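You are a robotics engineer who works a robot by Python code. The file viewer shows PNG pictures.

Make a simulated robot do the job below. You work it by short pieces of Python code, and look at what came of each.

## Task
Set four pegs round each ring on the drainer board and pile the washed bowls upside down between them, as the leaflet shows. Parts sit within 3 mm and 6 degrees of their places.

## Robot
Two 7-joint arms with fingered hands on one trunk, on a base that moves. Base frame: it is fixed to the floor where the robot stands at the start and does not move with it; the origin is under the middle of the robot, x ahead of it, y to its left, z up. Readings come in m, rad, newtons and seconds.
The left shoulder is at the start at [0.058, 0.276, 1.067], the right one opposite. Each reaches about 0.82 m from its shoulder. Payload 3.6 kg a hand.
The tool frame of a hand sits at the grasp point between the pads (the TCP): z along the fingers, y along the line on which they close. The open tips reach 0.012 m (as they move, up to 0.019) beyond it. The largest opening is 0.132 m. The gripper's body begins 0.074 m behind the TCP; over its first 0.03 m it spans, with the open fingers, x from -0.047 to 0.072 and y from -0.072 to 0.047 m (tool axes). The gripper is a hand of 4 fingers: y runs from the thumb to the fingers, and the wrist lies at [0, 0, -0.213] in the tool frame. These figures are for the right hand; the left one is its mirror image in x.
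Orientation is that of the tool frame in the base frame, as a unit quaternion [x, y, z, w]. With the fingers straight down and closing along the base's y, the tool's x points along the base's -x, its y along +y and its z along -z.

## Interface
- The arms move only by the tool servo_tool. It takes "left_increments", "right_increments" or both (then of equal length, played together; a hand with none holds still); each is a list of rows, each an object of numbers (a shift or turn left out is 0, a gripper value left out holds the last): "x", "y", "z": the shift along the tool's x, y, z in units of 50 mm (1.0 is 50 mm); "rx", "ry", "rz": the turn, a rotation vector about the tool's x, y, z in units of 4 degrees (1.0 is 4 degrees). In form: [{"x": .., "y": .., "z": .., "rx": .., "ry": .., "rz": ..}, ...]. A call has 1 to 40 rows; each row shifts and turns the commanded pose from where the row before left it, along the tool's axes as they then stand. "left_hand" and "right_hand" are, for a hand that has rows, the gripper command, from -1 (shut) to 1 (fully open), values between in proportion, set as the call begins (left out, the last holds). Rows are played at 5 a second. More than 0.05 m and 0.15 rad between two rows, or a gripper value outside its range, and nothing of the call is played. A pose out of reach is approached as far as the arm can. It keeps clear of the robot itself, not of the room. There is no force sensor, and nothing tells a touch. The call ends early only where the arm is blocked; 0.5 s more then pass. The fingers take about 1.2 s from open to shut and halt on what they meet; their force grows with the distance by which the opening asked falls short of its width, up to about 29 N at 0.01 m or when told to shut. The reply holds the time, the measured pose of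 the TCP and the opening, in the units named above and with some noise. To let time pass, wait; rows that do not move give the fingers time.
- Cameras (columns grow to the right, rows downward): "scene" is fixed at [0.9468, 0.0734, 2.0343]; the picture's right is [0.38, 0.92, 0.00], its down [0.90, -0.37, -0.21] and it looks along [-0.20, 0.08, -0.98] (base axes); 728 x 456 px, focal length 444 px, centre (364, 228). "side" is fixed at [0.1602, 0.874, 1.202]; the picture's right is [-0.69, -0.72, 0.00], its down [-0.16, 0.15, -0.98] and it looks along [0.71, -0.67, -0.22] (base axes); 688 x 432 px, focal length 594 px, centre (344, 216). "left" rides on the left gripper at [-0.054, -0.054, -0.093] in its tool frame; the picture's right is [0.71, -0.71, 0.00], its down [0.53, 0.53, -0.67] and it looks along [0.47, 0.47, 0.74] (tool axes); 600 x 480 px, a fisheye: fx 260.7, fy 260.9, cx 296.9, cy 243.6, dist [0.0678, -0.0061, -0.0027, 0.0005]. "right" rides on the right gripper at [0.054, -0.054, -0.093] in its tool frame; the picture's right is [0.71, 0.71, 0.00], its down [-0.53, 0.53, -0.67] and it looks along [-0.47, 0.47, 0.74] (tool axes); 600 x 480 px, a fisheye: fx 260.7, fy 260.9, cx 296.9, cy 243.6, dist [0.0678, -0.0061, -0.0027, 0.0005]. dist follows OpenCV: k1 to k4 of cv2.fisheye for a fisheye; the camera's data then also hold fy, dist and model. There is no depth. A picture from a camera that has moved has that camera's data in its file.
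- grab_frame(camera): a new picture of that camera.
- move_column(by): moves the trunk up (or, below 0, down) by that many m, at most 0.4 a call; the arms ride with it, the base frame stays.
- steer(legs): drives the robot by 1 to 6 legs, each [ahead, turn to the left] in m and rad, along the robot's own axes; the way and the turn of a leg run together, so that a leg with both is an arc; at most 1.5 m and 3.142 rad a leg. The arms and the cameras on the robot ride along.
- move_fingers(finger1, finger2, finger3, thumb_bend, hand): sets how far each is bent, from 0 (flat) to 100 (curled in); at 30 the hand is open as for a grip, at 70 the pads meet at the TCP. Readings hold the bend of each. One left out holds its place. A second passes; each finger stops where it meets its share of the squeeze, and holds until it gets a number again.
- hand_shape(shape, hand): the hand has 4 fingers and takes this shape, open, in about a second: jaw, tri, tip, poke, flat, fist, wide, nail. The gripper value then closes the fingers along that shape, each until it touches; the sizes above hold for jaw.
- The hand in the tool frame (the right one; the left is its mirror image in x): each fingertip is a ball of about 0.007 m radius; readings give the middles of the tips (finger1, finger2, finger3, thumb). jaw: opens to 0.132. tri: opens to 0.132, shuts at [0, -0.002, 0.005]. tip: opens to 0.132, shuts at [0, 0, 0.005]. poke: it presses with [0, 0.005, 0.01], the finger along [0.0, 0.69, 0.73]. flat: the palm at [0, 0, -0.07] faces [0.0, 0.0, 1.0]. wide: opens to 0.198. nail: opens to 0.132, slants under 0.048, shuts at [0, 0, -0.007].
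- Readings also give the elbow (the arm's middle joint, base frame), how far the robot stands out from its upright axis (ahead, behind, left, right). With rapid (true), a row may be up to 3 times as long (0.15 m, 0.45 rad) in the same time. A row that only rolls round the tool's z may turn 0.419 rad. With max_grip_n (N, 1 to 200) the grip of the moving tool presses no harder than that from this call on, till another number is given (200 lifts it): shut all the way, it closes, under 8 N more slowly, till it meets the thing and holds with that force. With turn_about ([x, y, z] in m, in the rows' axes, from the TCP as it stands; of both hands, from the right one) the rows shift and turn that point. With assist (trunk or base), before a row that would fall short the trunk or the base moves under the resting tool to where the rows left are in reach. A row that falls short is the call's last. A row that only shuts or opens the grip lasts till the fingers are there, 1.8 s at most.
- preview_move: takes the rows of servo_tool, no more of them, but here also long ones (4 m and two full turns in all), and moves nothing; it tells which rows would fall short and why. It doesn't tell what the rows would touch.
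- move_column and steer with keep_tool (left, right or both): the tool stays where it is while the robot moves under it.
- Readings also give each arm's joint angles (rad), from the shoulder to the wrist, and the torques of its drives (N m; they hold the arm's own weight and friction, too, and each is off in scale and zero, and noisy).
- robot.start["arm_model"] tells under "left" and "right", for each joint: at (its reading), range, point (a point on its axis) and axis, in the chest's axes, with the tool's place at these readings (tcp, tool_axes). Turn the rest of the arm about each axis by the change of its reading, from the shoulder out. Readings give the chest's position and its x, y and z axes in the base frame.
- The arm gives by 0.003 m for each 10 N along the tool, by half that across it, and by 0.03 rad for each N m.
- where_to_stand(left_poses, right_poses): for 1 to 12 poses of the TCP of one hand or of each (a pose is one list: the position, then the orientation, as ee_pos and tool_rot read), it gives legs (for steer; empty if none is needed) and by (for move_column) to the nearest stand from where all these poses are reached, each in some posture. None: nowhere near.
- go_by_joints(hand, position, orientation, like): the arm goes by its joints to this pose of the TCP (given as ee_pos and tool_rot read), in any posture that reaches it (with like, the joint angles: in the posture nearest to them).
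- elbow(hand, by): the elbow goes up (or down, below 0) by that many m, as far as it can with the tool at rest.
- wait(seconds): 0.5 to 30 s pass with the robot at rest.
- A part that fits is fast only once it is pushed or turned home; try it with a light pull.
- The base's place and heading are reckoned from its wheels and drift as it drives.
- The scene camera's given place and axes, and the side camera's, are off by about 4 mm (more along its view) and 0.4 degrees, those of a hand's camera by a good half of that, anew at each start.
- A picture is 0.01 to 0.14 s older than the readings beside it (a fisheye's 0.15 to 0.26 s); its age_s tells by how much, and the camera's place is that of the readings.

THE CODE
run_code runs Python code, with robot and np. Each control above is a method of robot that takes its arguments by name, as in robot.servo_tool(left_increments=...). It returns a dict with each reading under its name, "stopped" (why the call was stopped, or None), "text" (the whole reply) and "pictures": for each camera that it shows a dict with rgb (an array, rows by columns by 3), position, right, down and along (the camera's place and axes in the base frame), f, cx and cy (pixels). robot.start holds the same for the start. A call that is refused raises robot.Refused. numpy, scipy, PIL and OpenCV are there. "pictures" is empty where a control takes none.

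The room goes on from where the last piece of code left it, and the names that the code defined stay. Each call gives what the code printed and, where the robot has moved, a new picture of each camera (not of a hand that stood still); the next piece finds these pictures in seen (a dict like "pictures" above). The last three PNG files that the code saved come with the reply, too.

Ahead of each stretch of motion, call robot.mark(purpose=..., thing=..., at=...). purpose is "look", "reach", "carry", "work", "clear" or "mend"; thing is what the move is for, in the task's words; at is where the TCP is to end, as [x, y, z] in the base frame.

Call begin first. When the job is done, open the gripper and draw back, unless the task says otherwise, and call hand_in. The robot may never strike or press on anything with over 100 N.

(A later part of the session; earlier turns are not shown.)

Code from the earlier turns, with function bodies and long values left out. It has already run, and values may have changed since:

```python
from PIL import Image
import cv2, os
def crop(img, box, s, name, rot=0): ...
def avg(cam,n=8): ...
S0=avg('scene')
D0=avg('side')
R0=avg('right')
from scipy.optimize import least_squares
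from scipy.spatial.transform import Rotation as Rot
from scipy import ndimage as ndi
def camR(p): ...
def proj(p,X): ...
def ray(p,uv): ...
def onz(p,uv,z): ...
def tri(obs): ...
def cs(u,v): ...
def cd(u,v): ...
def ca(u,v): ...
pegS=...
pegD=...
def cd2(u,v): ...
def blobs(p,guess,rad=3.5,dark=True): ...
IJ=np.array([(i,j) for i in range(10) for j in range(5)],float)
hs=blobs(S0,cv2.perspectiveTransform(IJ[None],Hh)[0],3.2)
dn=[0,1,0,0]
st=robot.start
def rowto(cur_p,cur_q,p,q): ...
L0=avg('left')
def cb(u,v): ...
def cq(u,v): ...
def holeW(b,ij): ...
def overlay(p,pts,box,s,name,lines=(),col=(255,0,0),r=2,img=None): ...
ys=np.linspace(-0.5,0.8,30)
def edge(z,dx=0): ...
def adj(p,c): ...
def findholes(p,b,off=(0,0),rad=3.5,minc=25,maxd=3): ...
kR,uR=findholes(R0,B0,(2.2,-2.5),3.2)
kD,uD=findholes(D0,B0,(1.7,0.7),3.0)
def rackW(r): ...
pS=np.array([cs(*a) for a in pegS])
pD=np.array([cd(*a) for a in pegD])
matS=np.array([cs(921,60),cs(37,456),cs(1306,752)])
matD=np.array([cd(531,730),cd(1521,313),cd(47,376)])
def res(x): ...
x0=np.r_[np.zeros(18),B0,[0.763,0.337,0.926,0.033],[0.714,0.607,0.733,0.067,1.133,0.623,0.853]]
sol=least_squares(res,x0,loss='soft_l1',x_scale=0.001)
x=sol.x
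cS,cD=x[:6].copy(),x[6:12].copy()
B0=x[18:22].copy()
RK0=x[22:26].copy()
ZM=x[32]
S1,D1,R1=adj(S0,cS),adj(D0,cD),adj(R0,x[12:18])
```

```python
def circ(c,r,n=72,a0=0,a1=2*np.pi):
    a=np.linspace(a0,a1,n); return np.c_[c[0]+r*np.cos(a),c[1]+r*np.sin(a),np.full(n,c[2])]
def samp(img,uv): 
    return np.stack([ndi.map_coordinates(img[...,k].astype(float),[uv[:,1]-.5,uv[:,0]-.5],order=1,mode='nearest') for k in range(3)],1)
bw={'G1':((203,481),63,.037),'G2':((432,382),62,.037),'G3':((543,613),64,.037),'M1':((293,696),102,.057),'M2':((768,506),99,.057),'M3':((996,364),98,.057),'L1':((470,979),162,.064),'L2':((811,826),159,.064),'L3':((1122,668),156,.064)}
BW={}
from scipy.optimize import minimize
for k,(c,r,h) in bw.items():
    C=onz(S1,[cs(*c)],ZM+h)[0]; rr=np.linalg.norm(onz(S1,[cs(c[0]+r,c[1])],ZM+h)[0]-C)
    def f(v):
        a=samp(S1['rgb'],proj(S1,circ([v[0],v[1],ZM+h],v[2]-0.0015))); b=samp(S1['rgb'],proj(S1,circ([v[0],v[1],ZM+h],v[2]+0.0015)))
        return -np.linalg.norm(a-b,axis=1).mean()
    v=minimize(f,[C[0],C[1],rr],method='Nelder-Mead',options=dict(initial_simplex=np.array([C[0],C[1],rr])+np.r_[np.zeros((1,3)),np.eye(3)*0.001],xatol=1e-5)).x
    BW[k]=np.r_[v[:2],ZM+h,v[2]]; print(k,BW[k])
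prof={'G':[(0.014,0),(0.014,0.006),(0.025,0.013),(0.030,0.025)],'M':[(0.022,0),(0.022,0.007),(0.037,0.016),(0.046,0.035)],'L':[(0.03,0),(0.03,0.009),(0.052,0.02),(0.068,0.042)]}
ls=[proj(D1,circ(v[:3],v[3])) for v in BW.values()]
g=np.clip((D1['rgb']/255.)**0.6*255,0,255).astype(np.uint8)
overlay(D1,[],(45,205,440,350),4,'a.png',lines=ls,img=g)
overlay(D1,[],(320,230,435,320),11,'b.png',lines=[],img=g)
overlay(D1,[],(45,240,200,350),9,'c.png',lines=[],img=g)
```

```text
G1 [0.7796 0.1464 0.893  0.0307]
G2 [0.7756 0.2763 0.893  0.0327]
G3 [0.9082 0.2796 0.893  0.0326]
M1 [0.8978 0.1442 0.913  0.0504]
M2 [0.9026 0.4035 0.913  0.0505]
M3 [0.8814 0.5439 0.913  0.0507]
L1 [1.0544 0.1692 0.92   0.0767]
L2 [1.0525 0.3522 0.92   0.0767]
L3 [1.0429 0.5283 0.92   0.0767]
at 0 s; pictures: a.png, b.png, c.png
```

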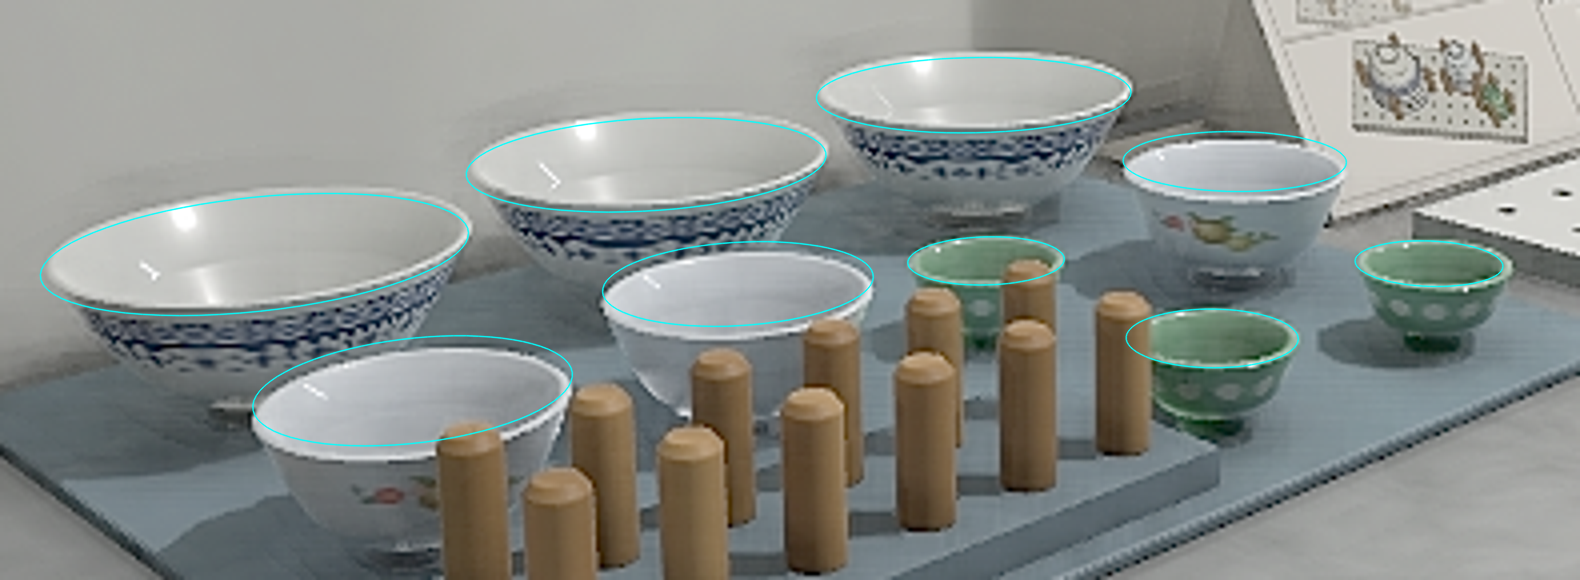

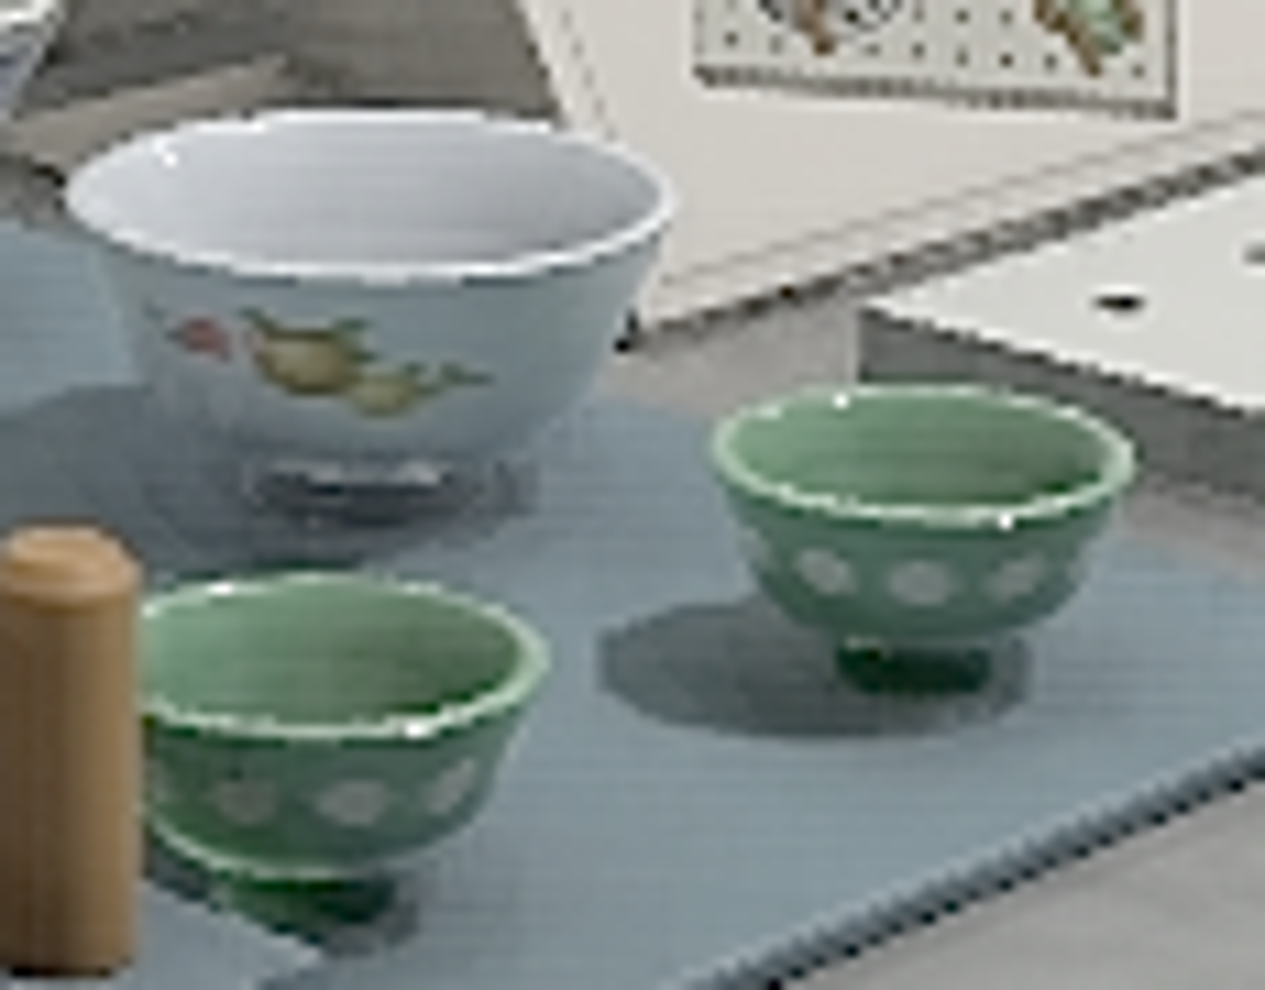

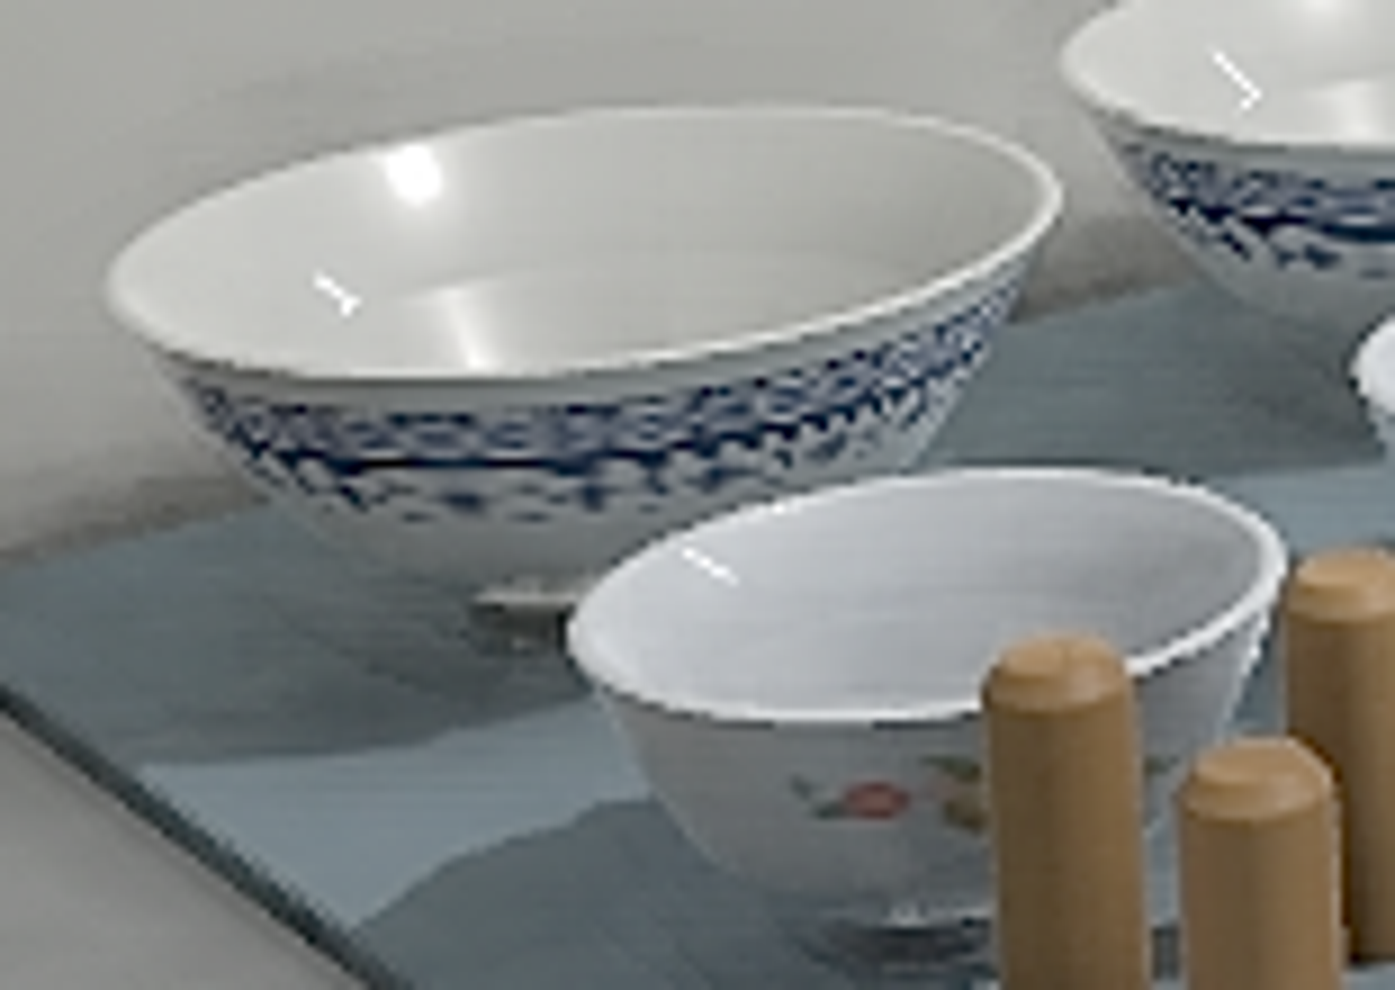

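```python
AM=robot.start['arm_model']
AMn={h:{k:np.array(v,float) for k,v in AM[h].items() if k!='slides'} for h in AM}
def rodr(a,t):
    K=np.array([[0,-a[2],a[1]],[a[2],0,-a[0]],[-a[1],a[0],0]]); return np.eye(3)+np.sin(t)*K+(1-np.cos(t))*K@K
def fk(h,q):
    m=AMn[h]; R=np.eye(3); t=np.zeros(3); P=[];A=[]
    for i in range(7):
        a=m['axis'][i]/np.linalg.norm(m['axis'][i]); p=m['point'][i]
        P.append(R@p+t); A.append(R@a)
        Ri=rodr(a,q[i]-m['at'][i]); t=R@(p-Ri@p)+t; R=R@Ri
    return R@m['tcp']+t, R@m['tool_axes'].T, np.array(P), np.array(A)
def chest(bx,by,hd,dz=0,pitch=0.079):
    Rz=rodr([0,0,1],hd); R=Rz@rodr([0,1,0],pitch)
    return np.array([bx,by,0])+Rz@np.array([0.0184,0.0047*0,1.0471+dz]),R
def ik(h,ch,p,R,q0,it=60,w0=0.02,mar=0.03):
    cp,cR=ch; pl=cR.T@(np.array(p)-cp); Rl=cR.T@R; q=np.array(q0,float); lo,hi=AMn[h]['range'].T
    for _ in range(it):
        t,Rt,P,A=fk(h,q); e=np.r_[pl-t,0.2*Rot.from_matrix(Rl@Rt.T).as_rotvec()]
        if np.linalg.norm(e)<1e-4: break
        J=np.r_[np.cross(A,t-P).T,0.2*A.T]; free=np.ones(7)
        for _ in range(3):
            Jf=J*free; dq=Jf.T@np.linalg.solve(Jf@Jf.T+1e-4*np.eye(6),e)
            bad=((q<=lo+mar+1e-9)&(dq<0))|((q>=hi-mar-1e-9)&(dq>0))
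            if not bad.any(): break
            free[bad]=0
        dq*=min(1,0.3/ (np.abs(dq).max()+1e-9)); q=np.clip(q+dq,lo+mar,hi-mar)
    t,Rt,P,A=fk(h,q); e=np.r_[pl-t,0.2*Rot.from_matrix(Rl@Rt.T).as_rotvec()]
    return q,np.linalg.norm(e),P@cR.T+cp
def Rdown(yaw): return rodr([0,0,1],yaw)@Rot.from_quat(dn).as_matrix()
qL=np.array(st['left_joint angles']); qR=np.array(st['right_joint angles'])
print(fk('left',qL)[0],fk('left',np.zeros(7))[2],fk('left',np.zeros(7))[3],fk('left',np.zeros(7))[:2])
ch=chest(0.235,0.15,-np.pi/2,0.12)
rng=np.random.default_rng(0)
lo,hi=AMn['left']['range'].T
for p in ([0.80,0.565,0.91],[0.76,0.34,0.91],[0.77,0.1,0.98],[0.77,-0.1,0.91],[0.73,-0.41,0.91]):
    sols=[]
    for k in range(40):
        q,e,P=ik('left',ch,p,Rdown(0),rng.uniform(lo,hi))
        if e<1e-3: sols.append(np.r_[q,P[3]])
    sols=np.array(sols); print(p,len(sols))
    if len(sols): print(sols[np.argsort(sols[:,-1])][::max(1,len(sols)//8)].round(2))
```

```text
[0.3455 0.3598 0.0751] [[ 0.019   0.2145  0.0015]
 [ 0.0189  0.2825  0.0016]
 [ 0.019   0.2825 -0.0921]
 [ 0.0484  0.2824 -0.3104]
 [ 0.0193  0.2824 -0.4025]
 [ 0.0194  0.2824 -0.5983]
 [ 0.0194  0.2824 -0.6533]] [[ 0.0003 -0.9553 -0.2956]
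 [ 1.      0.0001  0.001 ]
 [-0.001  -0.      1.    ]
 [ 0.     -1.     -0.0001]
 [-0.001  -0.      1.    ]
 [ 0.0001 -1.     -0.    ]
 [-0.001   0.      1.    ]] (array([ 0.0196,  0.2825, -0.8112]), array([[-0.0001,  1.    ,  0.001 ],
       [ 1.    ,  0.0001, -0.    ],
       [-0.    ,  0.001 , -1.    ]]))
[0.8, 0.565, 0.91] 17
[[-0.95  0.25  1.97  1.23  0.78 -1.95  1.01  0.58  0.4   1.04]
 [-1.1   0.21  1.72  1.23 -2.11  1.81 -2.02  0.56  0.42  1.07]
 [-1.12  0.21  1.69  1.23 -2.08  1.79 -2.01  0.55  0.42  1.07]
 [-1.12  0.2   1.68  1.23 -2.07  1.79 -2.    0.55  0.42  1.07]
 [-1.12  0.21  1.68  1.23 -2.07  1.79 -2.    0.55  0.42  1.07]
 [ 2.08  2.54  1.32  0.96 -1.71 -1.35  0.05  0.76  0.29  1.18]
 [-1.12  1.38 -1.68  1.23 -1.79 -1.28 -0.05  0.78  0.29  1.2 ]
 [ 1.93  2.53  1.61  0.96 -1.89 -1.26  0.08  0.75  0.29  1.2 ]
 [ 1.82  2.54  1.83  0.96 -2.03 -1.2   0.1   0.75  0.3   1.22]]
[0.76, 0.34, 0.91] 24
[[-1.01 -0.02  1.54  2.19  1.18 -1.97  1.89  0.5   0.4   1.02]
 [-1.12 -0.01  1.43  2.19  1.24 -1.86  1.94  0.49  0.41  1.05]
 [ 1.06  1.74  2.54  2.09 -1.6  -1.17 -0.34  0.82  0.08  1.24]
 [-1.1   2.04 -1.45  2.19  1.51  1.    2.81  0.81  0.1   1.28]
 [ 2.92  1.8   0.9   2.08 -1.65 -0.9  -0.32  0.8   0.12  1.3 ]
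 [ 2.94  1.8   0.88  2.08  1.49  0.89  2.82  0.8   0.12  1.3 ]
 [ 0.07  2.12 -2.53  2.15  1.33  0.81  2.86  0.79  0.13  1.32]
 [ 0.08  2.13 -2.54  2.15 -1.82 -0.8  -0.28  0.79  0.13  1.32]]
[0.77, 0.1, 0.98] 17
[[ 1.14  0.67  1.83  2.46  1.61  1.98 -2.92  0.68 -0.15  1.08]
 [ 1.14  0.67  1.82  2.46 -1.53 -1.97  0.22  0.68 -0.15  1.08]
 [ 1.15  0.67  1.83  2.46 -1.53 -1.97  0.22  0.68 -0.15  1.08]
 [-0.97  0.7   1.3   2.46 -1.61  1.96 -0.14  0.7   0.36  1.08]
 [ 1.16  0.67  1.83  2.46  1.61  1.96 -2.92  0.68 -0.15  1.09]
 [-1.    0.71  1.29  2.46 -1.6   1.94 -0.14  0.7   0.36  1.09]
 [ 1.42  0.75  1.86  2.45  1.55  1.67 -2.92  0.68 -0.17  1.16]
 [ 1.9   0.88  1.87  2.45 -1.69 -1.19  0.25  0.67 -0.15  1.3 ]
 [ 2.72  1.05  1.73  2.43  1.09  0.46 -2.59  0.67 -0.01  1.44]]
[0.77, -0.1, 0.91] 30
[[ 1.15  0.07  1.65  2.2   1.96  1.97 -1.96  0.51 -0.18  1.02]
 [ 1.21  0.08  1.7   2.2  -1.21 -1.92  1.16  0.51 -0.19  1.03]
 [-0.35  1.09  0.55  2.15 -1.88  1.87  0.2   0.8   0.18  1.05]
 [-0.44  1.2   0.54  2.14  1.34 -1.74 -2.9   0.81  0.18  1.08]
 [-0.54  1.3   0.54  2.14 -1.75  1.61  0.27  0.82  0.19  1.12]
 [ 1.59  0.2   2.03  2.19 -1.4  -1.49  1.04  0.51 -0.22  1.15]
 [ 2.18  2.3  -2.47  2.16 -1.69  1.28  0.25  0.81  0.17  1.21]
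 [ 1.53  2.15 -1.98  2.19 -1.55  1.03  0.27  0.81  0.15  1.27]
 [ 0.5   2.16 -1.08  2.19 -1.35  0.79  0.23  0.79  0.11  1.32]
 [ 2.9   1.5   2.54  2.12 -1.21  0.48  0.14  0.76  0.04  1.37]]
[0.73, -0.41, 0.91] 20
[[ 0.9   0.66  0.13  1.02  0.45 -1.96  2.97  0.67 -0.14  1.04]
 [ 1.15  0.26  1.02  1.03  2.49  1.91 -0.72  0.56 -0.19  1.05]
 [ 0.91  0.81 -0.17  1.02 -2.34  1.86 -0.03  0.7  -0.13  1.06]
 [ 1.21  0.22  1.17  1.04 -0.81 -1.85  2.35  0.54 -0.2   1.06]
 [ 0.93  0.89 -0.33  1.02 -2.18  1.8   0.03  0.71 -0.12  1.07]
 [ 0.97  0.97 -0.52  1.02 -2.01  1.71  0.08  0.73 -0.12  1.09]
 [ 1.41  0.18  1.58  1.04 -1.2  -1.66  2.23  0.52 -0.21  1.11]
 [ 1.58  0.21  1.93  1.04 -1.52 -1.47  2.19  0.51 -0.22  1.15]
 [ 1.64  0.24  2.05  1.04  1.5   1.4  -0.95  0.52 -0.22  1.17]
 [ 1.79  0.36  2.42  1.03  1.13  1.19 -0.9   0.53 -0.22  1.22]]
at 0 s; pictures: none, as the robot has not moved
```

```python
def margin(h,q):
    lo,hi=AMn[h]['range'].T; return np.minimum(q-lo,hi-q)
def ikopt(h,ch,p,R,q0,n=25,idx=range(7)):
    q,e,P=ik(h,ch,p,R,q0); lo,hi=AMn[h]['range'].T
    if e>1e-3: return q,e,P
    for _ in range(n):
        t,Rt,Pp,A=fk(h,q); J=np.r_[np.cross(A,t-Pp).T,0.2*A.T]; N=np.linalg.svd(J)[2][-1]
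        g=(-1/(q-lo+.05)**2+1/(hi-q+.05)**2); g[6]=0
        s=-np.clip(0.05*(g@N),-0.08,0.08)
        if abs(s)<0.003: break
        q2,e2,P2=ik(h,ch,p,R,q+s*N)
        if e2>1e-3: break
        q,e,P=q2,e2,P2
    return q,e,P
RK=rackW(RK0); print(RK)
targets={'blue':[(0,2),(2,0),(2,4),(4,2)],'red':[(5,2),(5,4),(7,2),(7,4)],'green':[(7,1),(9,1),(8,0),(8,2)]}
TW={k:holeW(B0,v) for k,v in targets.items()}; print(TW)
def evalpath(h,ch,pts,yaws,q0):
    q=q0; out=[]
    for (a,ya),(b,yb) in zip(zip(pts[:-1],yaws[:-1]),zip(pts[1:],yaws[1:])):
        for s in np.linspace(0,1,6)[1:]:
            q,e,P=ikopt(h,ch,np.array(a)*(1-s)+np.array(b)*s,Rdown(ya*(1-s)+yb*s),q,n=8)
        out.append(np.r_[q,e*1000,margin(h,q)[:6].min(),P[3]])
    return np.array(out)
for hd,bx,by in ((-75,0.194,0.06),(-60,0.156,0.0)):
  for dz in (0.12,0.22):
    ch=chest(bx,by,np.radians(hd),dz); print(hd,dz)
    y0=np.radians(hd)
    pts=[ch[0]+ch[1]@AMn['left']['tcp'],[0.76,0.1,1.0],[0.80,0.565,0.99],[0.80,0.565,0.915],[0.76,0.34,0.915],[0.76,0.1,0.99],[0.87,-0.32,0.99],[0.87,-0.32,0.915],[0.73,-0.41,0.915],[1.054,0.169,0.92]]
    print(evalpath('left',ch,pts,[y0]+[np.radians(-43)]*9,qL).round(2))
ys=np.linspace(-0.5,0.8,30)
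def edge(z,dx=0): return np.c_[0.485+dx-0.0295*ys,ys,np.full(30,z)]
overlay(R1,[],(80,0,450,300),3.6,'a.png',lines=[proj(R1,edge(z)) for z in (0.852,0.64,0.38,0.12)])
```

```text
[[0.7569 0.3385 0.9278]
 [0.7554 0.3835 0.9278]
 [0.7538 0.4284 0.9278]
 [0.7523 0.4734 0.9278]
 [0.7507 0.5184 0.9278]
 [0.7492 0.5634 0.9278]
 [0.8069 0.3402 0.9278]
 [0.8053 0.3852 0.9278]
 [0.8038 0.4302 0.9278]
 [0.8022 0.4751 0.9278]
 [0.8007 0.5201 0.9278]
 [0.7991 0.5651 0.9278]]
{'blue': array([[ 0.7662, -0.0039,  0.8684],
       [ 0.679 , -0.0966,  0.8684],
       [ 0.8589, -0.091 ,  0.8684],
       [ 0.7718, -0.1838,  0.8684]]), 'red': array([[ 0.7732, -0.2288,  0.8684],
       [ 0.8631, -0.226 ,  0.8684],
       [ 0.776 , -0.3187,  0.8684],
       [ 0.8659, -0.3159,  0.8684]]), 'green': array([[ 0.731 , -0.3201,  0.8684],
       [ 0.7338, -0.4101,  0.8684],
       [ 0.6874, -0.3665,  0.8684],
       [ 0.7774, -0.3637,  0.8684]])}
-75 0.12
[[  0.95   2.54  -1.52   2.3   -1.22   1.03  -1.16  42.58   0.03   0.66   0.26   1.36]
 [  0.69   2.54  -2.54   1.46  -0.26   0.73  -2.97  94.69   0.03   0.65   0.25   1.37]
 [  0.71   2.54  -2.54   1.61  -0.27   0.54  -2.97 124.06   0.03   0.65   0.25   1.37]
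 [  0.66   2.54  -2.4    1.96  -0.08   0.43  -2.97   3.54   0.03   0.65   0.24   1.38]
 [  0.83   2.54  -1.51   2.31  -1.2    0.9   -1.18  38.92   0.03   0.66   0.24   1.37]
 [  1.4    1.29  -1.35   0.97  -1.39   1.51  -1.03   0.     0.49   0.76  -0.05   1.21]
 [  1.34   1.24  -1.49   0.95  -1.31   1.33  -1.05   0.     0.68   0.76  -0.06   1.19]
 [  1.46   1.    -1.53   1.04  -1.37   1.33  -0.7    0.02   0.67   0.72  -0.13   1.19]
 [  0.34   1.84  -1.54   0.72  -0.3    1.15  -2.35   0.09   0.68   0.78   0.15   1.22]]
-75 0.22
[[  0.51   2.44  -1.6    2.35  -1.31   0.4   -1.16   0.06   0.13   0.69   0.2    1.47]
 [  0.37   2.03  -2.54   1.51   0.24   0.48  -2.97 126.73   0.03   0.75   0.19   1.38]
 [ -0.88   0.62   1.51   0.74  -2.2    1.54  -2.94   0.04   0.27   0.58   0.38   1.16]
 [ -0.9    0.25   1.2    1.9   -2.14   1.71  -2.12   0.     0.25   0.47   0.37   1.1 ]
 [ -0.91   0.84   0.87   2.3   -1.88   1.68  -1.1    0.     0.21   0.63   0.36   1.18]
 [  1.13   1.18  -1.11   0.92  -1.55   1.41  -1.04   0.     0.59   0.76  -0.06   1.25]
 [  1.13   1.08  -1.38   0.77  -1.38   1.21  -1.12   0.01   0.74   0.75  -0.08   1.22]
 [  1.28   0.86  -1.47   0.87  -1.45   1.21  -0.76   0.03   0.8    0.7   -0.14   1.23]
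 [  0.16   1.56  -1.28   0.48  -0.41   1.11  -2.35   0.06   0.44   0.78   0.15   1.24]]
-60 0.12
[[ 1.1   2.39 -1.45  2.15 -1.21  1.12 -1.32  0.01  0.17  0.59  0.31  1.33]
 [ 1.76  2.45 -2.54  0.53 -0.88  1.38 -2.97 12.41  0.03  0.59  0.35  1.23]
 [ 2.09  2.54 -2.54  0.46 -1.2   1.33 -2.97 11.52  0.03  0.59  0.35  1.18]
 [ 0.2   2.35 -1.77  1.82  0.05  0.52 -2.97  0.01  0.22  0.63  0.24  1.36]
 [ 1.01  2.38 -1.42  2.16 -1.2   1.06 -1.33  0.02  0.18  0.6   0.3   1.34]
 [ 1.57  0.72 -1.43  0.19 -1.4   1.58 -1.48  0.49  0.16  0.66 -0.12  1.19]
 [ 1.46  0.68 -1.52  0.19 -1.29  1.44 -1.48  2.06  0.16  0.66 -0.12  1.15]
 [ 1.54  0.64 -1.55  0.67 -1.33  1.38 -0.96  0.04  0.62  0.64 -0.14  1.17]
 [ 0.76  1.49 -0.95  0.36 -1.29  1.45 -2.25 33.13  0.33  0.73  0.15  1.16]]
-60 0.22
[[ 0.67  2.21 -1.39  2.14 -1.32  0.72 -1.24  0.08  0.35  0.64  0.26  1.42]
 [ 0.8   2.13 -2.54  1.24 -0.06  0.64 -2.97 75.67  0.03  0.65  0.28  1.39]
 [-0.73  1.12  0.72  0.36 -1.59  1.31 -2.97  5.8   0.33  0.59  0.36  1.2 ]
 [-0.82  0.69  0.93  1.71 -2.02  1.58 -2.04  0.02  0.33  0.48  0.39  1.14]
 [-0.72  1.25  0.63  2.07 -1.77  1.52 -1.17  0.07  0.43  0.62  0.35  1.22]
 [ 1.41  0.62 -1.25  0.11 -1.54  1.43 -1.52  4.62  0.08  0.65 -0.13  1.24]
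 [ 1.3   0.56 -1.5   0.07 -1.26  1.29 -1.54 18.97  0.03  0.64 -0.13  1.2 ]
 [ 1.4   0.36 -1.62  0.19 -1.24  1.28 -1.2   0.65  0.16  0.58 -0.17  1.2 ]
 [ 0.71  1.27 -1.11  0.11 -1.09  1.3  -2.37 43.09  0.08  0.73  0.12  1.2 ]]
at 0 s; pictures: a.png
```

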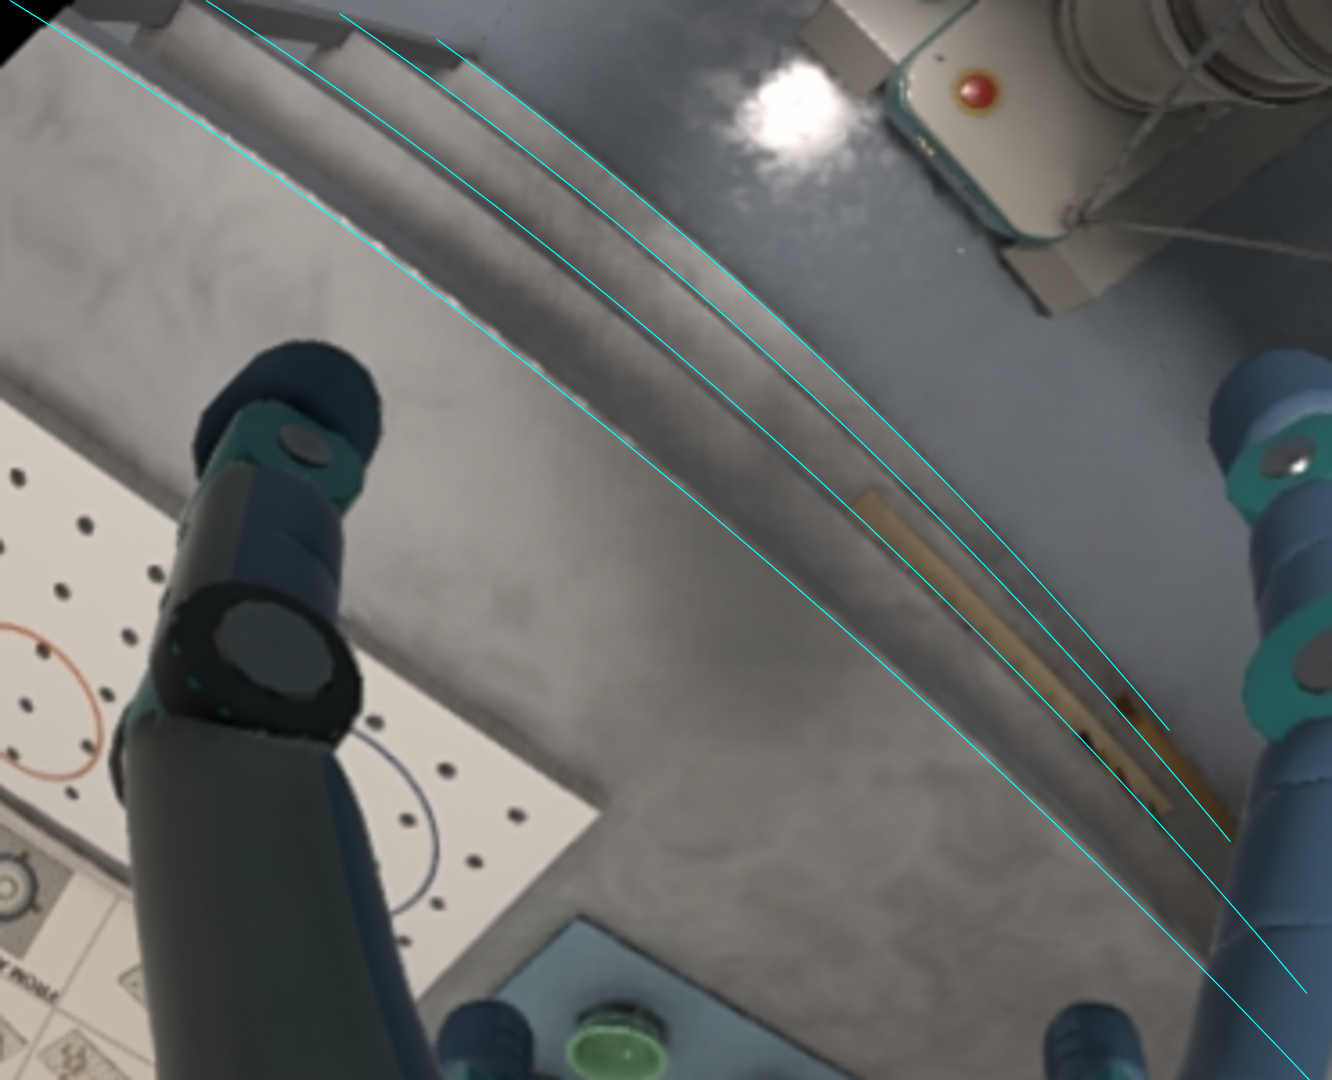

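```python
import time
chN=(np.array(st['chest position']),np.array(st['chest axes']).T)
def prev_from(h,ch,poses,s=None,chn=None):
    s=s or st; chn=chn or (np.array(s['chest position']),np.array(s['chest axes']).T)
    p=np.array(s[h+'_ee_pos']); q=s[h+'_tool_rot']; rows=[]
    for P,R in poses:
        Pn=chn[0]+chn[1]@ch[1].T@(np.array(P)-ch[0]); qn=Rot.from_matrix(chn[1]@ch[1].T@R).as_quat()
        rows.append({k:float(v) for k,v in rowto(p,q,Pn,qn).items()}); p,q=Pn,qn
    t=robot.preview_move(**{h+'_increments':rows})['text']
    return t.split('\n')[0]
for hd,bx,by in ((-75,0.19,0.08),(-65,0.165,0.04)):
  for dz in (0.15,0.22,0.3):
   for yr,yb in ((47,-43),(-43,-43),(-43,-133)):
    ch=chest(bx,by,np.radians(hd),dz); a,b=Rdown(np.radians(yr)),Rdown(np.radians(yb)); m=Rdown(np.radians((yr+yb)/2))
    poses=[([0.76,0.1,1.0],m),([0.80,0.565,0.99],a),([0.80,0.565,0.915],a),([0.80,0.565,0.99],a),([0.77,0.1,0.99],m),([0.77,-0.18,0.99],b),([0.77,-0.18,0.915],b),([0.77,-0.18,0.99],b),([0.76,0.34,0.99],a),([0.76,0.34,0.915],a),([0.76,0.34,0.99],a),([0.86,-0.3,0.99],b),([0.86,-0.3,0.915],b)]
    print(hd,dz,yr,yb,prev_from('left',ch,poses)[:230])
```

```text
-75 0.15 47 -43 left hand would fall short: row 1, 2, 3, 4, 5, 9, 10, 11, 12 (row 1: joint 2 at its end (1 is at the shoulder); short by 0.076 m and 0.262 rad; another posture of the arm reaches the last pose; with assist the robot looks for a pl
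-75 0.15 -43 -43 left hand would fall short: row 1, 2, 3, 4, 5, 9, 10, 11, 12 (row 1: joint 2 at its end (1 is at the shoulder); short by 0.075 m and 0.105 rad; another posture of the arm reaches the last pose; with assist the robot looks for a pl
-75 0.15 -43 -133 left hand would fall short: row 1, 2, 3, 4, 5, 9, 10, 11, 12 (row 1: joint 2 at its end (1 is at the shoulder); short by 0.075 m and 0.052 rad; another posture of the arm reaches the last pose; with assist the robot looks for a pl
-75 0.22 47 -43 left hand would fall short: row 2, 3, 4, 5, 7, 12, 13 (row 2: joint 2, 3 at its end (1 is at the shoulder); short by 0.177 m and 0.297 rad; another posture of the arm reaches the last pose; with assist the robot looks for a place 
-75 0.22 -43 -43 left hand would fall short: row 2, 3, 4, 5, 7, 10, 12, 13 (row 2: joint 2, 3 at its end (1 is at the shoulder); short by 0.177 m and 0.0 rad; another posture of the arm reaches the last pose; with assist the robot looks for a plac
-75 0.22 -43 -133 left hand would fall short: row 2, 3, 4, 5, 7, 10, 12, 13 (row 2: joint 2, 7 at its end (1 is at the shoulder); short by 0.2 m and 0.332 rad; another posture of the arm reaches the last pose; with assist the robot looks for a plac
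-75 0.3 47 -43 left hand would fall short: row 6, 7, 8, 9, 12, 13 (row 6: joint 1, 2 at its end (1 is at the shoulder); short by 0.046 m and 0.14 rad; another posture of the arm reaches the last pose; with assist the robot looks for a place from
-75 0.3 -43 -43 left hand would fall short: row 2, 3, 4, 5, 6, 7, 8, 9, 12, 13 (row 2: joint 3, 7 at its end (1 is at the shoulder); short by 0.264 m and 0.0 rad; another posture of the arm reaches the last pose; with assist the robot looks for a
-75 0.3 -43 -133 left hand would fall short: row 2, 3, 4, 5, 6, 7, 8, 9, 12, 13 (row 2: joint 3, 7 at its end (1 is at the shoulder); short by 0.276 m and 0.454 rad; another posture of the arm reaches the last pose; with assist the robot looks for
-65 0.15 47 -43 left hand would fall short: row 2, 7 (row 2: joint 2 at its end (1 is at the shoulder); short by 0.373 m and 0.628 rad; another posture of the arm reaches the last pose; with assist the robot looks for a place from which the rows 
-65 0.15 -43 -43 left hand would fall short: row 2, 3, 4, 7 (row 2: joint 2 at its end (1 is at the shoulder); short by 0.373 m and 0.0 rad; another posture of the arm reaches the last pose; with assist the robot looks for a place from which the r
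-65 0.15 -43 -133 left hand would fall short: row 2, 3, 4, 7 (row 2: joint 2 at its end (1 is at the shoulder); short by 0.373 m and 0.628 rad; another posture of the arm reaches the last pose; with assist the robot looks for a place from which the
-65 0.22 47 -43 left hand would fall short: row 2, 3, 4, 5 (row 2: joint 2, 3 at its end (1 is at the shoulder); short by 0.097 m and 0.157 rad; another posture of the arm reaches the last pose; with assist the robot looks for a place from which 
-65 0.22 -43 -43 left hand would fall short: row 2, 3, 4, 5 (row 2: joint 2, 3 at its end (1 is at the shoulder); short by 0.097 m and 0.0 rad; another posture of the arm reaches the last pose; with assist the robot looks for a place from which th
-65 0.22 -43 -133 left hand would fall short: row 2, 3, 4, 5 (row 2: joint 2, 3 at its end (1 is at the shoulder); short by 0.097 m and 0.157 rad; another posture of the arm reaches the last pose; with assist the robot looks for a place from which 
-65 0.3 47 -43 left hand would fall short: row 3, 6, 7, 8, 9, 13 (row 3: the arm is stretched; short by 0.01 m and 0.0 rad; the last pose is in reach with the trunk moved by -0.15 m; with assist the robot looks for a place from which the rows ar
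-65 0.3 -43 -43 left hand would fall short: row 2, 3, 4, 5, 10, 11, 13 (row 2: joint 3, 7 at its end (1 is at the shoulder); short by 0.197 m and 0.0 rad; the last pose is in reach with the trunk moved by -0.15 m; with assist the robot looks for 
-65 0.3 -43 -133 left hand would fall short: row 2, 3, 4, 5, 10, 11, 13 (row 2: joint 3, 7 at its end (1 is at the shoulder); short by 0.216 m and 0.367 rad; the last pose is in reach with the trunk moved by -0.15 m; with assist the robot looks fo
at 0 s; pictures: scene, side
```

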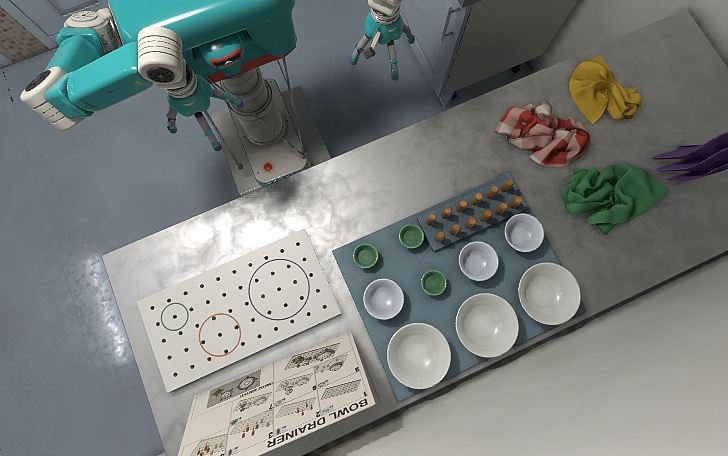

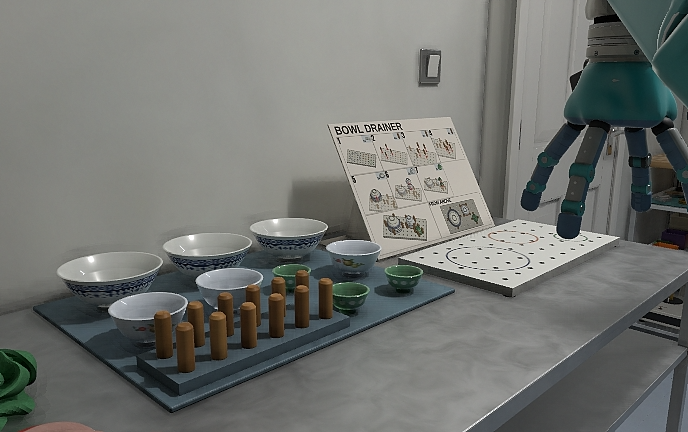

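```python
def ext(hd): return 0.247*abs(np.cos(hd))+0.215*abs(np.sin(hd))
def shortp(t):
    if 'every row' in t: return 'OK'
    return t.split('fall short: ')[1].split(';')[0][:110]+' |'+t.split(';')[1][:30]
def trip(pg,hl,yr,yb):
    a,b=Rdown(np.radians(yr)),Rdown(np.radians(yb)); m=Rdown(np.radians((yr+yb)/2)); mid=(np.array(pg[:2])+hl[:2])/2
    return [([mid[0]+.03,mid[1],0.99],m),([*pg[:2],0.99],a),([*pg[:2],0.915],a),([*pg[:2],0.99],a),([mid[0]+.03,mid[1],0.99],m),([*hl[:2],0.99],b),([*hl[:2],0.915],b),([*hl[:2],0.99],b)]
for dz in (0.16,0.22,0.27):
  for name,hd,by,pg,hl in (('blue',-50,0.05,RK[5],TW['blue'][2]),('blue',-50,0.05,RK[11],TW['blue'][3]),('red',-62,-0.06,RK[0],TW['red'][3]),('red',-62,-0.06,RK[7],TW['red'][3]),('green',-62,-0.04,RK[3],TW['green'][1]),('green',-62,-0.04,RK[9],TW['green'][1])):
    h=np.radians(hd); bx=0.485-0.02-ext(h); ch=chest(bx,by,h,dz)
    print(dz,name,round(bx,3),shortp(prev_from('left',ch,trip(pg,hl,47,-43)*2)))
```

```text
0.16 blue 0.142 OK
0.16 blue 0.142 OK
0.16 red 0.159 OK
0.16 red 0.159 row 11 (row 11: joint 2, 3 at its end (1 is at the shoulder) | short by 0.003 m and 0.0 rad
Traceback (most recent call last):
  File "code14", line 12, in <module>
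    print(dz,name,round(bx,3),shortp(prev_from('left',ch,trip(pg,hl,47,-43)*2)))
                                     ~~~~~~~~~^^^^^^^^^^^^^^^^^^^^^^^^^^^^^^^^
  File "code13", line 10, in prev_from
    t=robot.preview_move(**{h+'_increments':rows})['text']
      ~~~~~~~~~~~~~~~~~~^^^^^^^^^^^^^^^^^^^^^^^^^^
Refused: row 16 goes too far
at 0 s; pictures: scene, side
```

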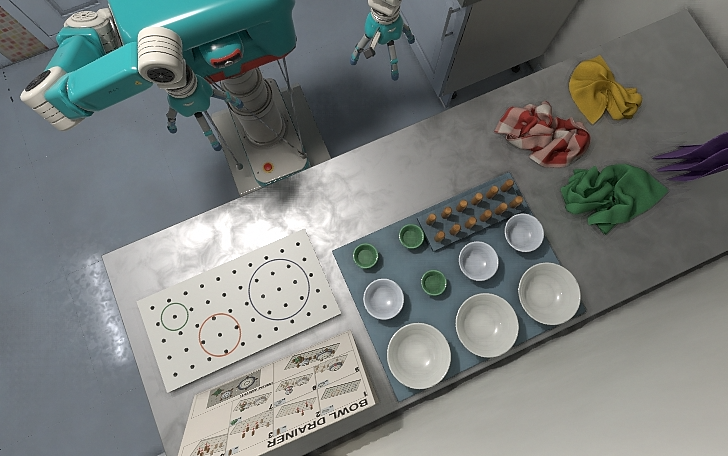

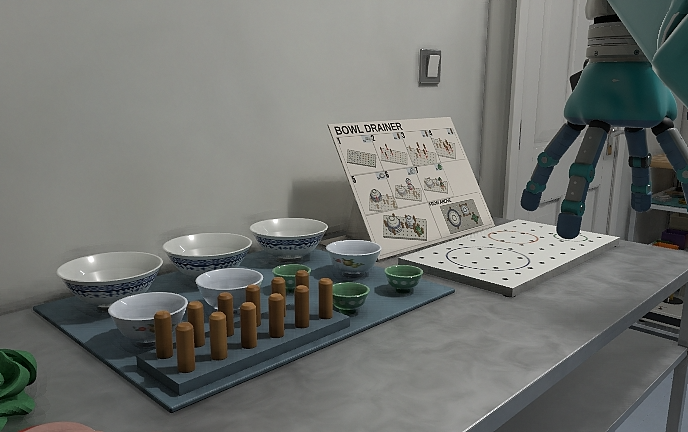

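```python
cur=dict(robot.start)
def upd(r):
    for k,v in r.items():
        if k not in('pictures',): cur[k]=v
    if r.get('stopped'): print('STOPPED:',r['stopped'])
    return r
def pose(h): return np.array(cur[h+'_ee_pos'],float),Rot.from_quat(cur[h+'_tool_rot']).as_matrix()
def show(*ks):
    for k in ks: print(k,cur[k])
robot.mark(purpose='reach',thing='peg',at=[0.799,0.565,0.913])
upd(robot.move_column(by=0.17)); show('chest position','chest axes','left_ee_pos','left_tool_rot','right_ee_pos','robot x, y, heading')
bx,by,hd=cur['robot x, y, heading']; tx,ty,th=0.136,0.055,np.radians(-50)
a=np.arctan2(ty-by,tx-bx)
r=upd(robot.steer(legs=[[0,float(a-hd)],[float(np.hypot(tx-bx,ty-by)),0],[0,float(th-a)]])); print(r['text'])
```

```text
chest position [0.0031, -0.0003, 1.2163]
chest axes [[0.9999, -0.0001, -0.0123], [0.0001, 1.0, -0.0001], [0.0123, 0.0001, 0.9999]]
left_ee_pos [0.3677, 0.3598, 1.2621]
left_tool_rot [0.0, 1.0, -0.001, 0.0]
right_ee_pos [0.4131, -0.069, 1.3351]
robot x, y, heading [-0.0008, -0.0052, -0.002]
STOPPED: stopped in leg 3: the robot was blocked; the commanded pose is now the measured one
clock: 10.4
left_ee_pos: [0.6691, 0.0323, 1.2631]
left_tool_rot: [0.418, 0.908, -0.001, 0.0]
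left_opening: 0.1318
left_shape: jaw
left_bend: [30.0, 30.0, 30.0, 30.0]
left_fingertips: [[-0.0727, -0.0001, 0.0057], [0.0002, 0.0728, 0.0046], [0.072, -0.0002, 0.0049], [-0.0002, -0.0737, 0.0055]]
left_joint angles: [1.614, 1.473, -0.901, 1.829, -1.098, 2.019, -0.696]
left_joint torques: [9.29, 2.85, 5.29, -2.05, 0.09, 0.0, 0.01]
left_elbow: [0.6842, 0.2877, 1.3431]
right_ee_pos: [0.3715, -0.2807, 1.3333]
right_tool_rot: [0.42, 0.908, 0.001, -0.001]
right_opening: 0.1317
right_shape: jaw
right_bend: [30.0, 30.0, 30.0, 30.0]
right_fingertips: [[0.0721, 0.0004, 0.0055], [-0.0001, 0.072, 0.0051], [-0.0718, 0.0002, 0.0054], [-0.0003, -0.0728, 0.0053]]
right_joint angles: [2.059, 0.63, -1.072, 1.248, 2.023, -2.018, -0.333]
right_joint torques: [16.28, 3.26, 4.59, -0.97, 0.19, 0.03, 0.03]
right_elbow: [0.1238, -0.3461, 1.4145]
trunk travel left (down, up): [-0.493, 0.183]
robot x, y, heading: [0.1593, 0.0814, -0.865]
stands out: [0.494, 0.253, 0.602, 0.373]
chest position: [0.1599, 0.0781, 1.2155]
chest axes: [[0.6484, -0.7612, -0.0133], [0.7612, 0.6485, 0.0001], [0.0085, -0.0102, 0.9999]]
stopped in leg 3: the robot was blocked; the commanded pose is now the measured one
at 10 s; pictures: scene, right, left, side
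```

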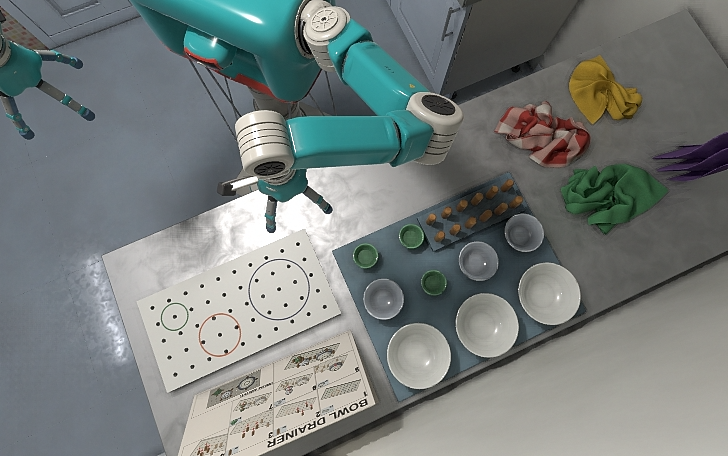

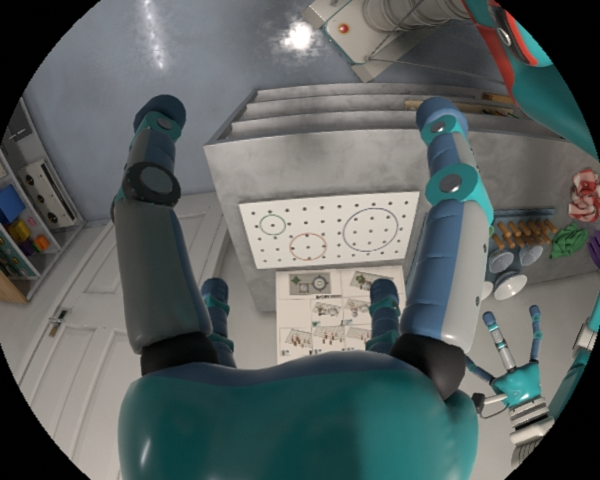

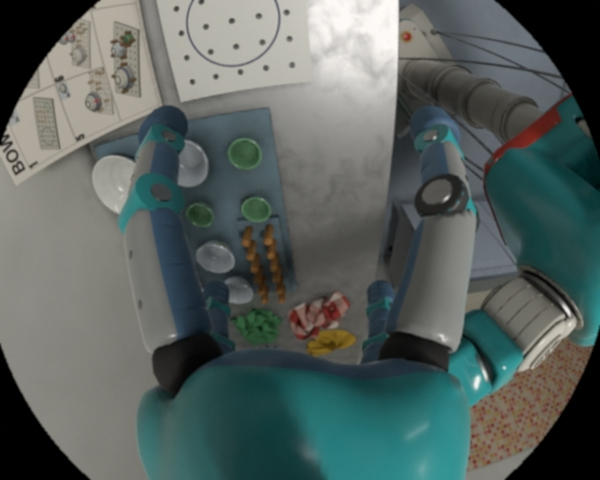

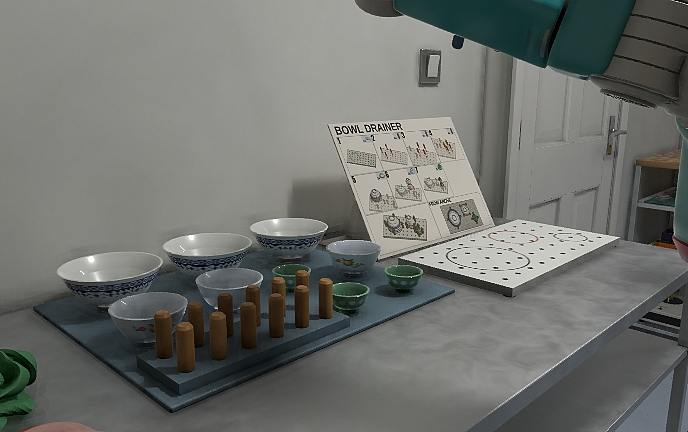

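```python
Sa=adj(avg('scene'),cS); Ra=avg('right'); La=avg('left'); Da=adj(avg('side'),cD)
print([robot.grab_frame(camera='left')['pictures']['left']['position'] for _ in range(4)])
k,u=findholes(Sa,B0,rad=3.2); print('scene holes moved px',len(k),(u-hs[k]).mean(0))
def fitboard(p,b,n=3,rad=3.5,maxd=5):
    b=b.copy()
    for i in range(n):
        k,u=findholes(p,b,rad=rad,maxd=maxd if i==0 else 2)
        s=least_squares(lambda v:(proj(p,holeW(v,IJ[k]))-u).ravel(),b,loss='soft_l1',f_scale=0.5,x_scale=0.001); b=s.x
    return b,len(k),np.sqrt(np.mean(s.fun**2))
Ra1=adj(Ra,x[12:18]); print(B0,fitboard(Ra1,B0,rad=2.5),fitboard(La,B0,rad=4.5,maxd=7))
c=np.array(cur['chest position']); h=cur['robot x, y, heading'][2]
box=lambda z:np.array([[c[0]+np.cos(h)*a-np.sin(h)*b,c[1]+np.sin(h)*a+np.cos(h)*b,z] for a,b in [(.245,.215),(-.245,.215),(-.245,-.215),(.245,-.215),(.245,.215)]])
overlay(Ra1,proj(Ra1,np.r_[box(0.03),box(0.12)]),(270,0,470,140),7,'a.png',lines=[proj(Ra1,edge(z)) for z in (0.12,)])
crop(La['rgb'],(0,0,170,190),7,'b.png',rot=-115)
```

```text
[array([ 0.6611, -0.0441,  1.356 ]), array([ 0.6611, -0.0441,  1.356 ]), array([ 0.6611, -0.0441,  1.356 ]), array([ 0.6611, -0.0441,  1.356 ])]
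scene holes moved px 50 [0.0041 0.0006]
code4:15: RuntimeWarning: invalid value encountered in scalar divide
  u,v=(wt*xx).sum()/wt.sum(),(wt*yy).sum()/wt.sum()
Traceback (most recent call last):
  File "code16", line 11, in <module>
    Ra1=adj(Ra,x[12:18]); print(B0,fitboard(Ra1,B0,rad=2.5),fitboard(La,B0,rad=4.5,maxd=7))
                                   ~~~~~~~~^^^^^^^^^^^^^^^^
  File "code16", line 8, in fitboard
    k,u=findholes(p,b,rad=rad,maxd=maxd if i==0 else 2)
        ~~~~~~~~~^^^^^^^^^^^^^^^^^^^^^^^^^^^^^^^^^^^^^^
  File "code9", line 11, in findholes
    q=blobs(p,[(u,v)],rad)[0]
      ~~~~~^^^^^^^^^^^^^^^
  File "code4", line 11, in blobs
    x0,y0=int(u)-7,int(v)-7
          ~~~^^^
ValueError: cannot convert float NaN to integer
at 10 s; pictures: none, as the robot has not moved
```

```python
def rectify(p,c,half,res=0.0004,yaw=0,chan=None):
    n=int(half/res); g=np.arange(-n,n+1)*res; X,Y=np.meshgrid(g,g)
    W=np.c_[c[0]+X.ravel(),c[1]+Y.ravel(),np.full(X.size,c[2])]; uv=proj(p,W)
    mx=(uv[:,0]-.5).reshape(X.shape).astype(np.float32); my=(uv[:,1]-.5).reshape(X.shape).astype(np.float32)
    im=cv2.remap(p['rgb'].astype(np.float32),mx,my,cv2.INTER_LINEAR,borderValue=0)
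    return im,X,Y
def findholes2(p,b,search=0.012,ks=None,dbg=False):
    H=holeW(b,IJ); out=[]
    for k in (range(50) if ks is None else ks):
        c=H[k]
        if (c-p['position'])@p['along']<0.02: continue
        im,X,Y=rectify(p,c,search+0.011,0.0005); g=im.mean(2)
        bg=np.percentile(g,75)
        if bg<70: continue
        lab,n=ndi.label(g<bg*0.68); best=None
        for i in range(1,n+1):
            m=lab==i; a=m.sum()*0.25
            if not 30<a<130: continue
            x,y=X[m].mean(),Y[m].mean()
            if np.hypot(x,y)>search: continue
            r=np.hypot(X-x,Y-y)
            if r[m].max()>0.0078: continue
            ring=(r>0.0075)&(r<0.0095)
            if np.percentile(g[ring],8)<0.8*np.median(g[ring]) or np.median(g[ring])<0.8*bg: continue
            b2=np.median(g[ring]); lo=np.percentile(g[m],40)
            w=np.clip((b2*0.93-g)/(b2*0.93-lo),0,1)*(r<0.0075)
            x,y=(w*X).sum()/w.sum(),(w*Y).sum()/w.sum()
            if best is None or np.hypot(x,y)<np.hypot(*best[:2]): best=(x,y,np.sqrt(w.sum()*0.25/np.pi))
        if best: out.append((k,proj(p,c+[best[0],best[1],0])[0],best[2]))
    if dbg: print('hole radii',np.round([o[2] for o in out],1))
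    return np.array([o[0] for o in out],int),np.array([o[1] for o in out])
def fitboard(p,b,n=2,search=0.014,fixz=False):
    b=b.copy()
    for i in range(n):
        k,u=findholes2(p,b,search if i==0 else 0.004); z0=b[2]
        s=least_squares(lambda v:np.r_[(proj(p,holeW(v,IJ[k]))-u).ravel(),(v[2]-z0)*(1e5 if fixz else 1)],b,loss='soft_l1',f_scale=0.5,x_scale=0.001); b=s.x
    return b,len(k),np.sqrt(np.mean(s.fun**2))
Ra1=adj(Ra,x[12:18]); print(B0,fitboard(Ra1,B0),fitboard(La,B0))
c=np.array(cur['chest position']); h=cur['robot x, y, heading'][2]
box=lambda z:np.array([[c[0]+np.cos(h)*a-np.sin(h)*b,c[1]+np.sin(h)*a+np.cos(h)*b,z] for a,b in [(.245,.215),(-.245,.215),(-.245,-.215),(.245,-.215),(.245,.215)]])
overlay(Ra1,proj(Ra1,np.r_[box(0.03),box(0.12)]),(270,0,470,140),6,'a.png',lines=[proj(Ra1,edge(z)) for z in (0.12,)])
crop(La['rgb'],(0,0,170,190),6,'b.png',rot=-105)
```

```text
[ 0.6762 -0.0067  0.8684  0.0311] (array([ 0.6726, -0.0143,  0.8721,  0.0167]), 44, np.float64(0.1432774954491655)) (array([ 0.6703, -0.0125,  0.8669,  0.0186]), 16, np.float64(0.07825803150004973))
at 10 s; pictures: a.png, b.png
```

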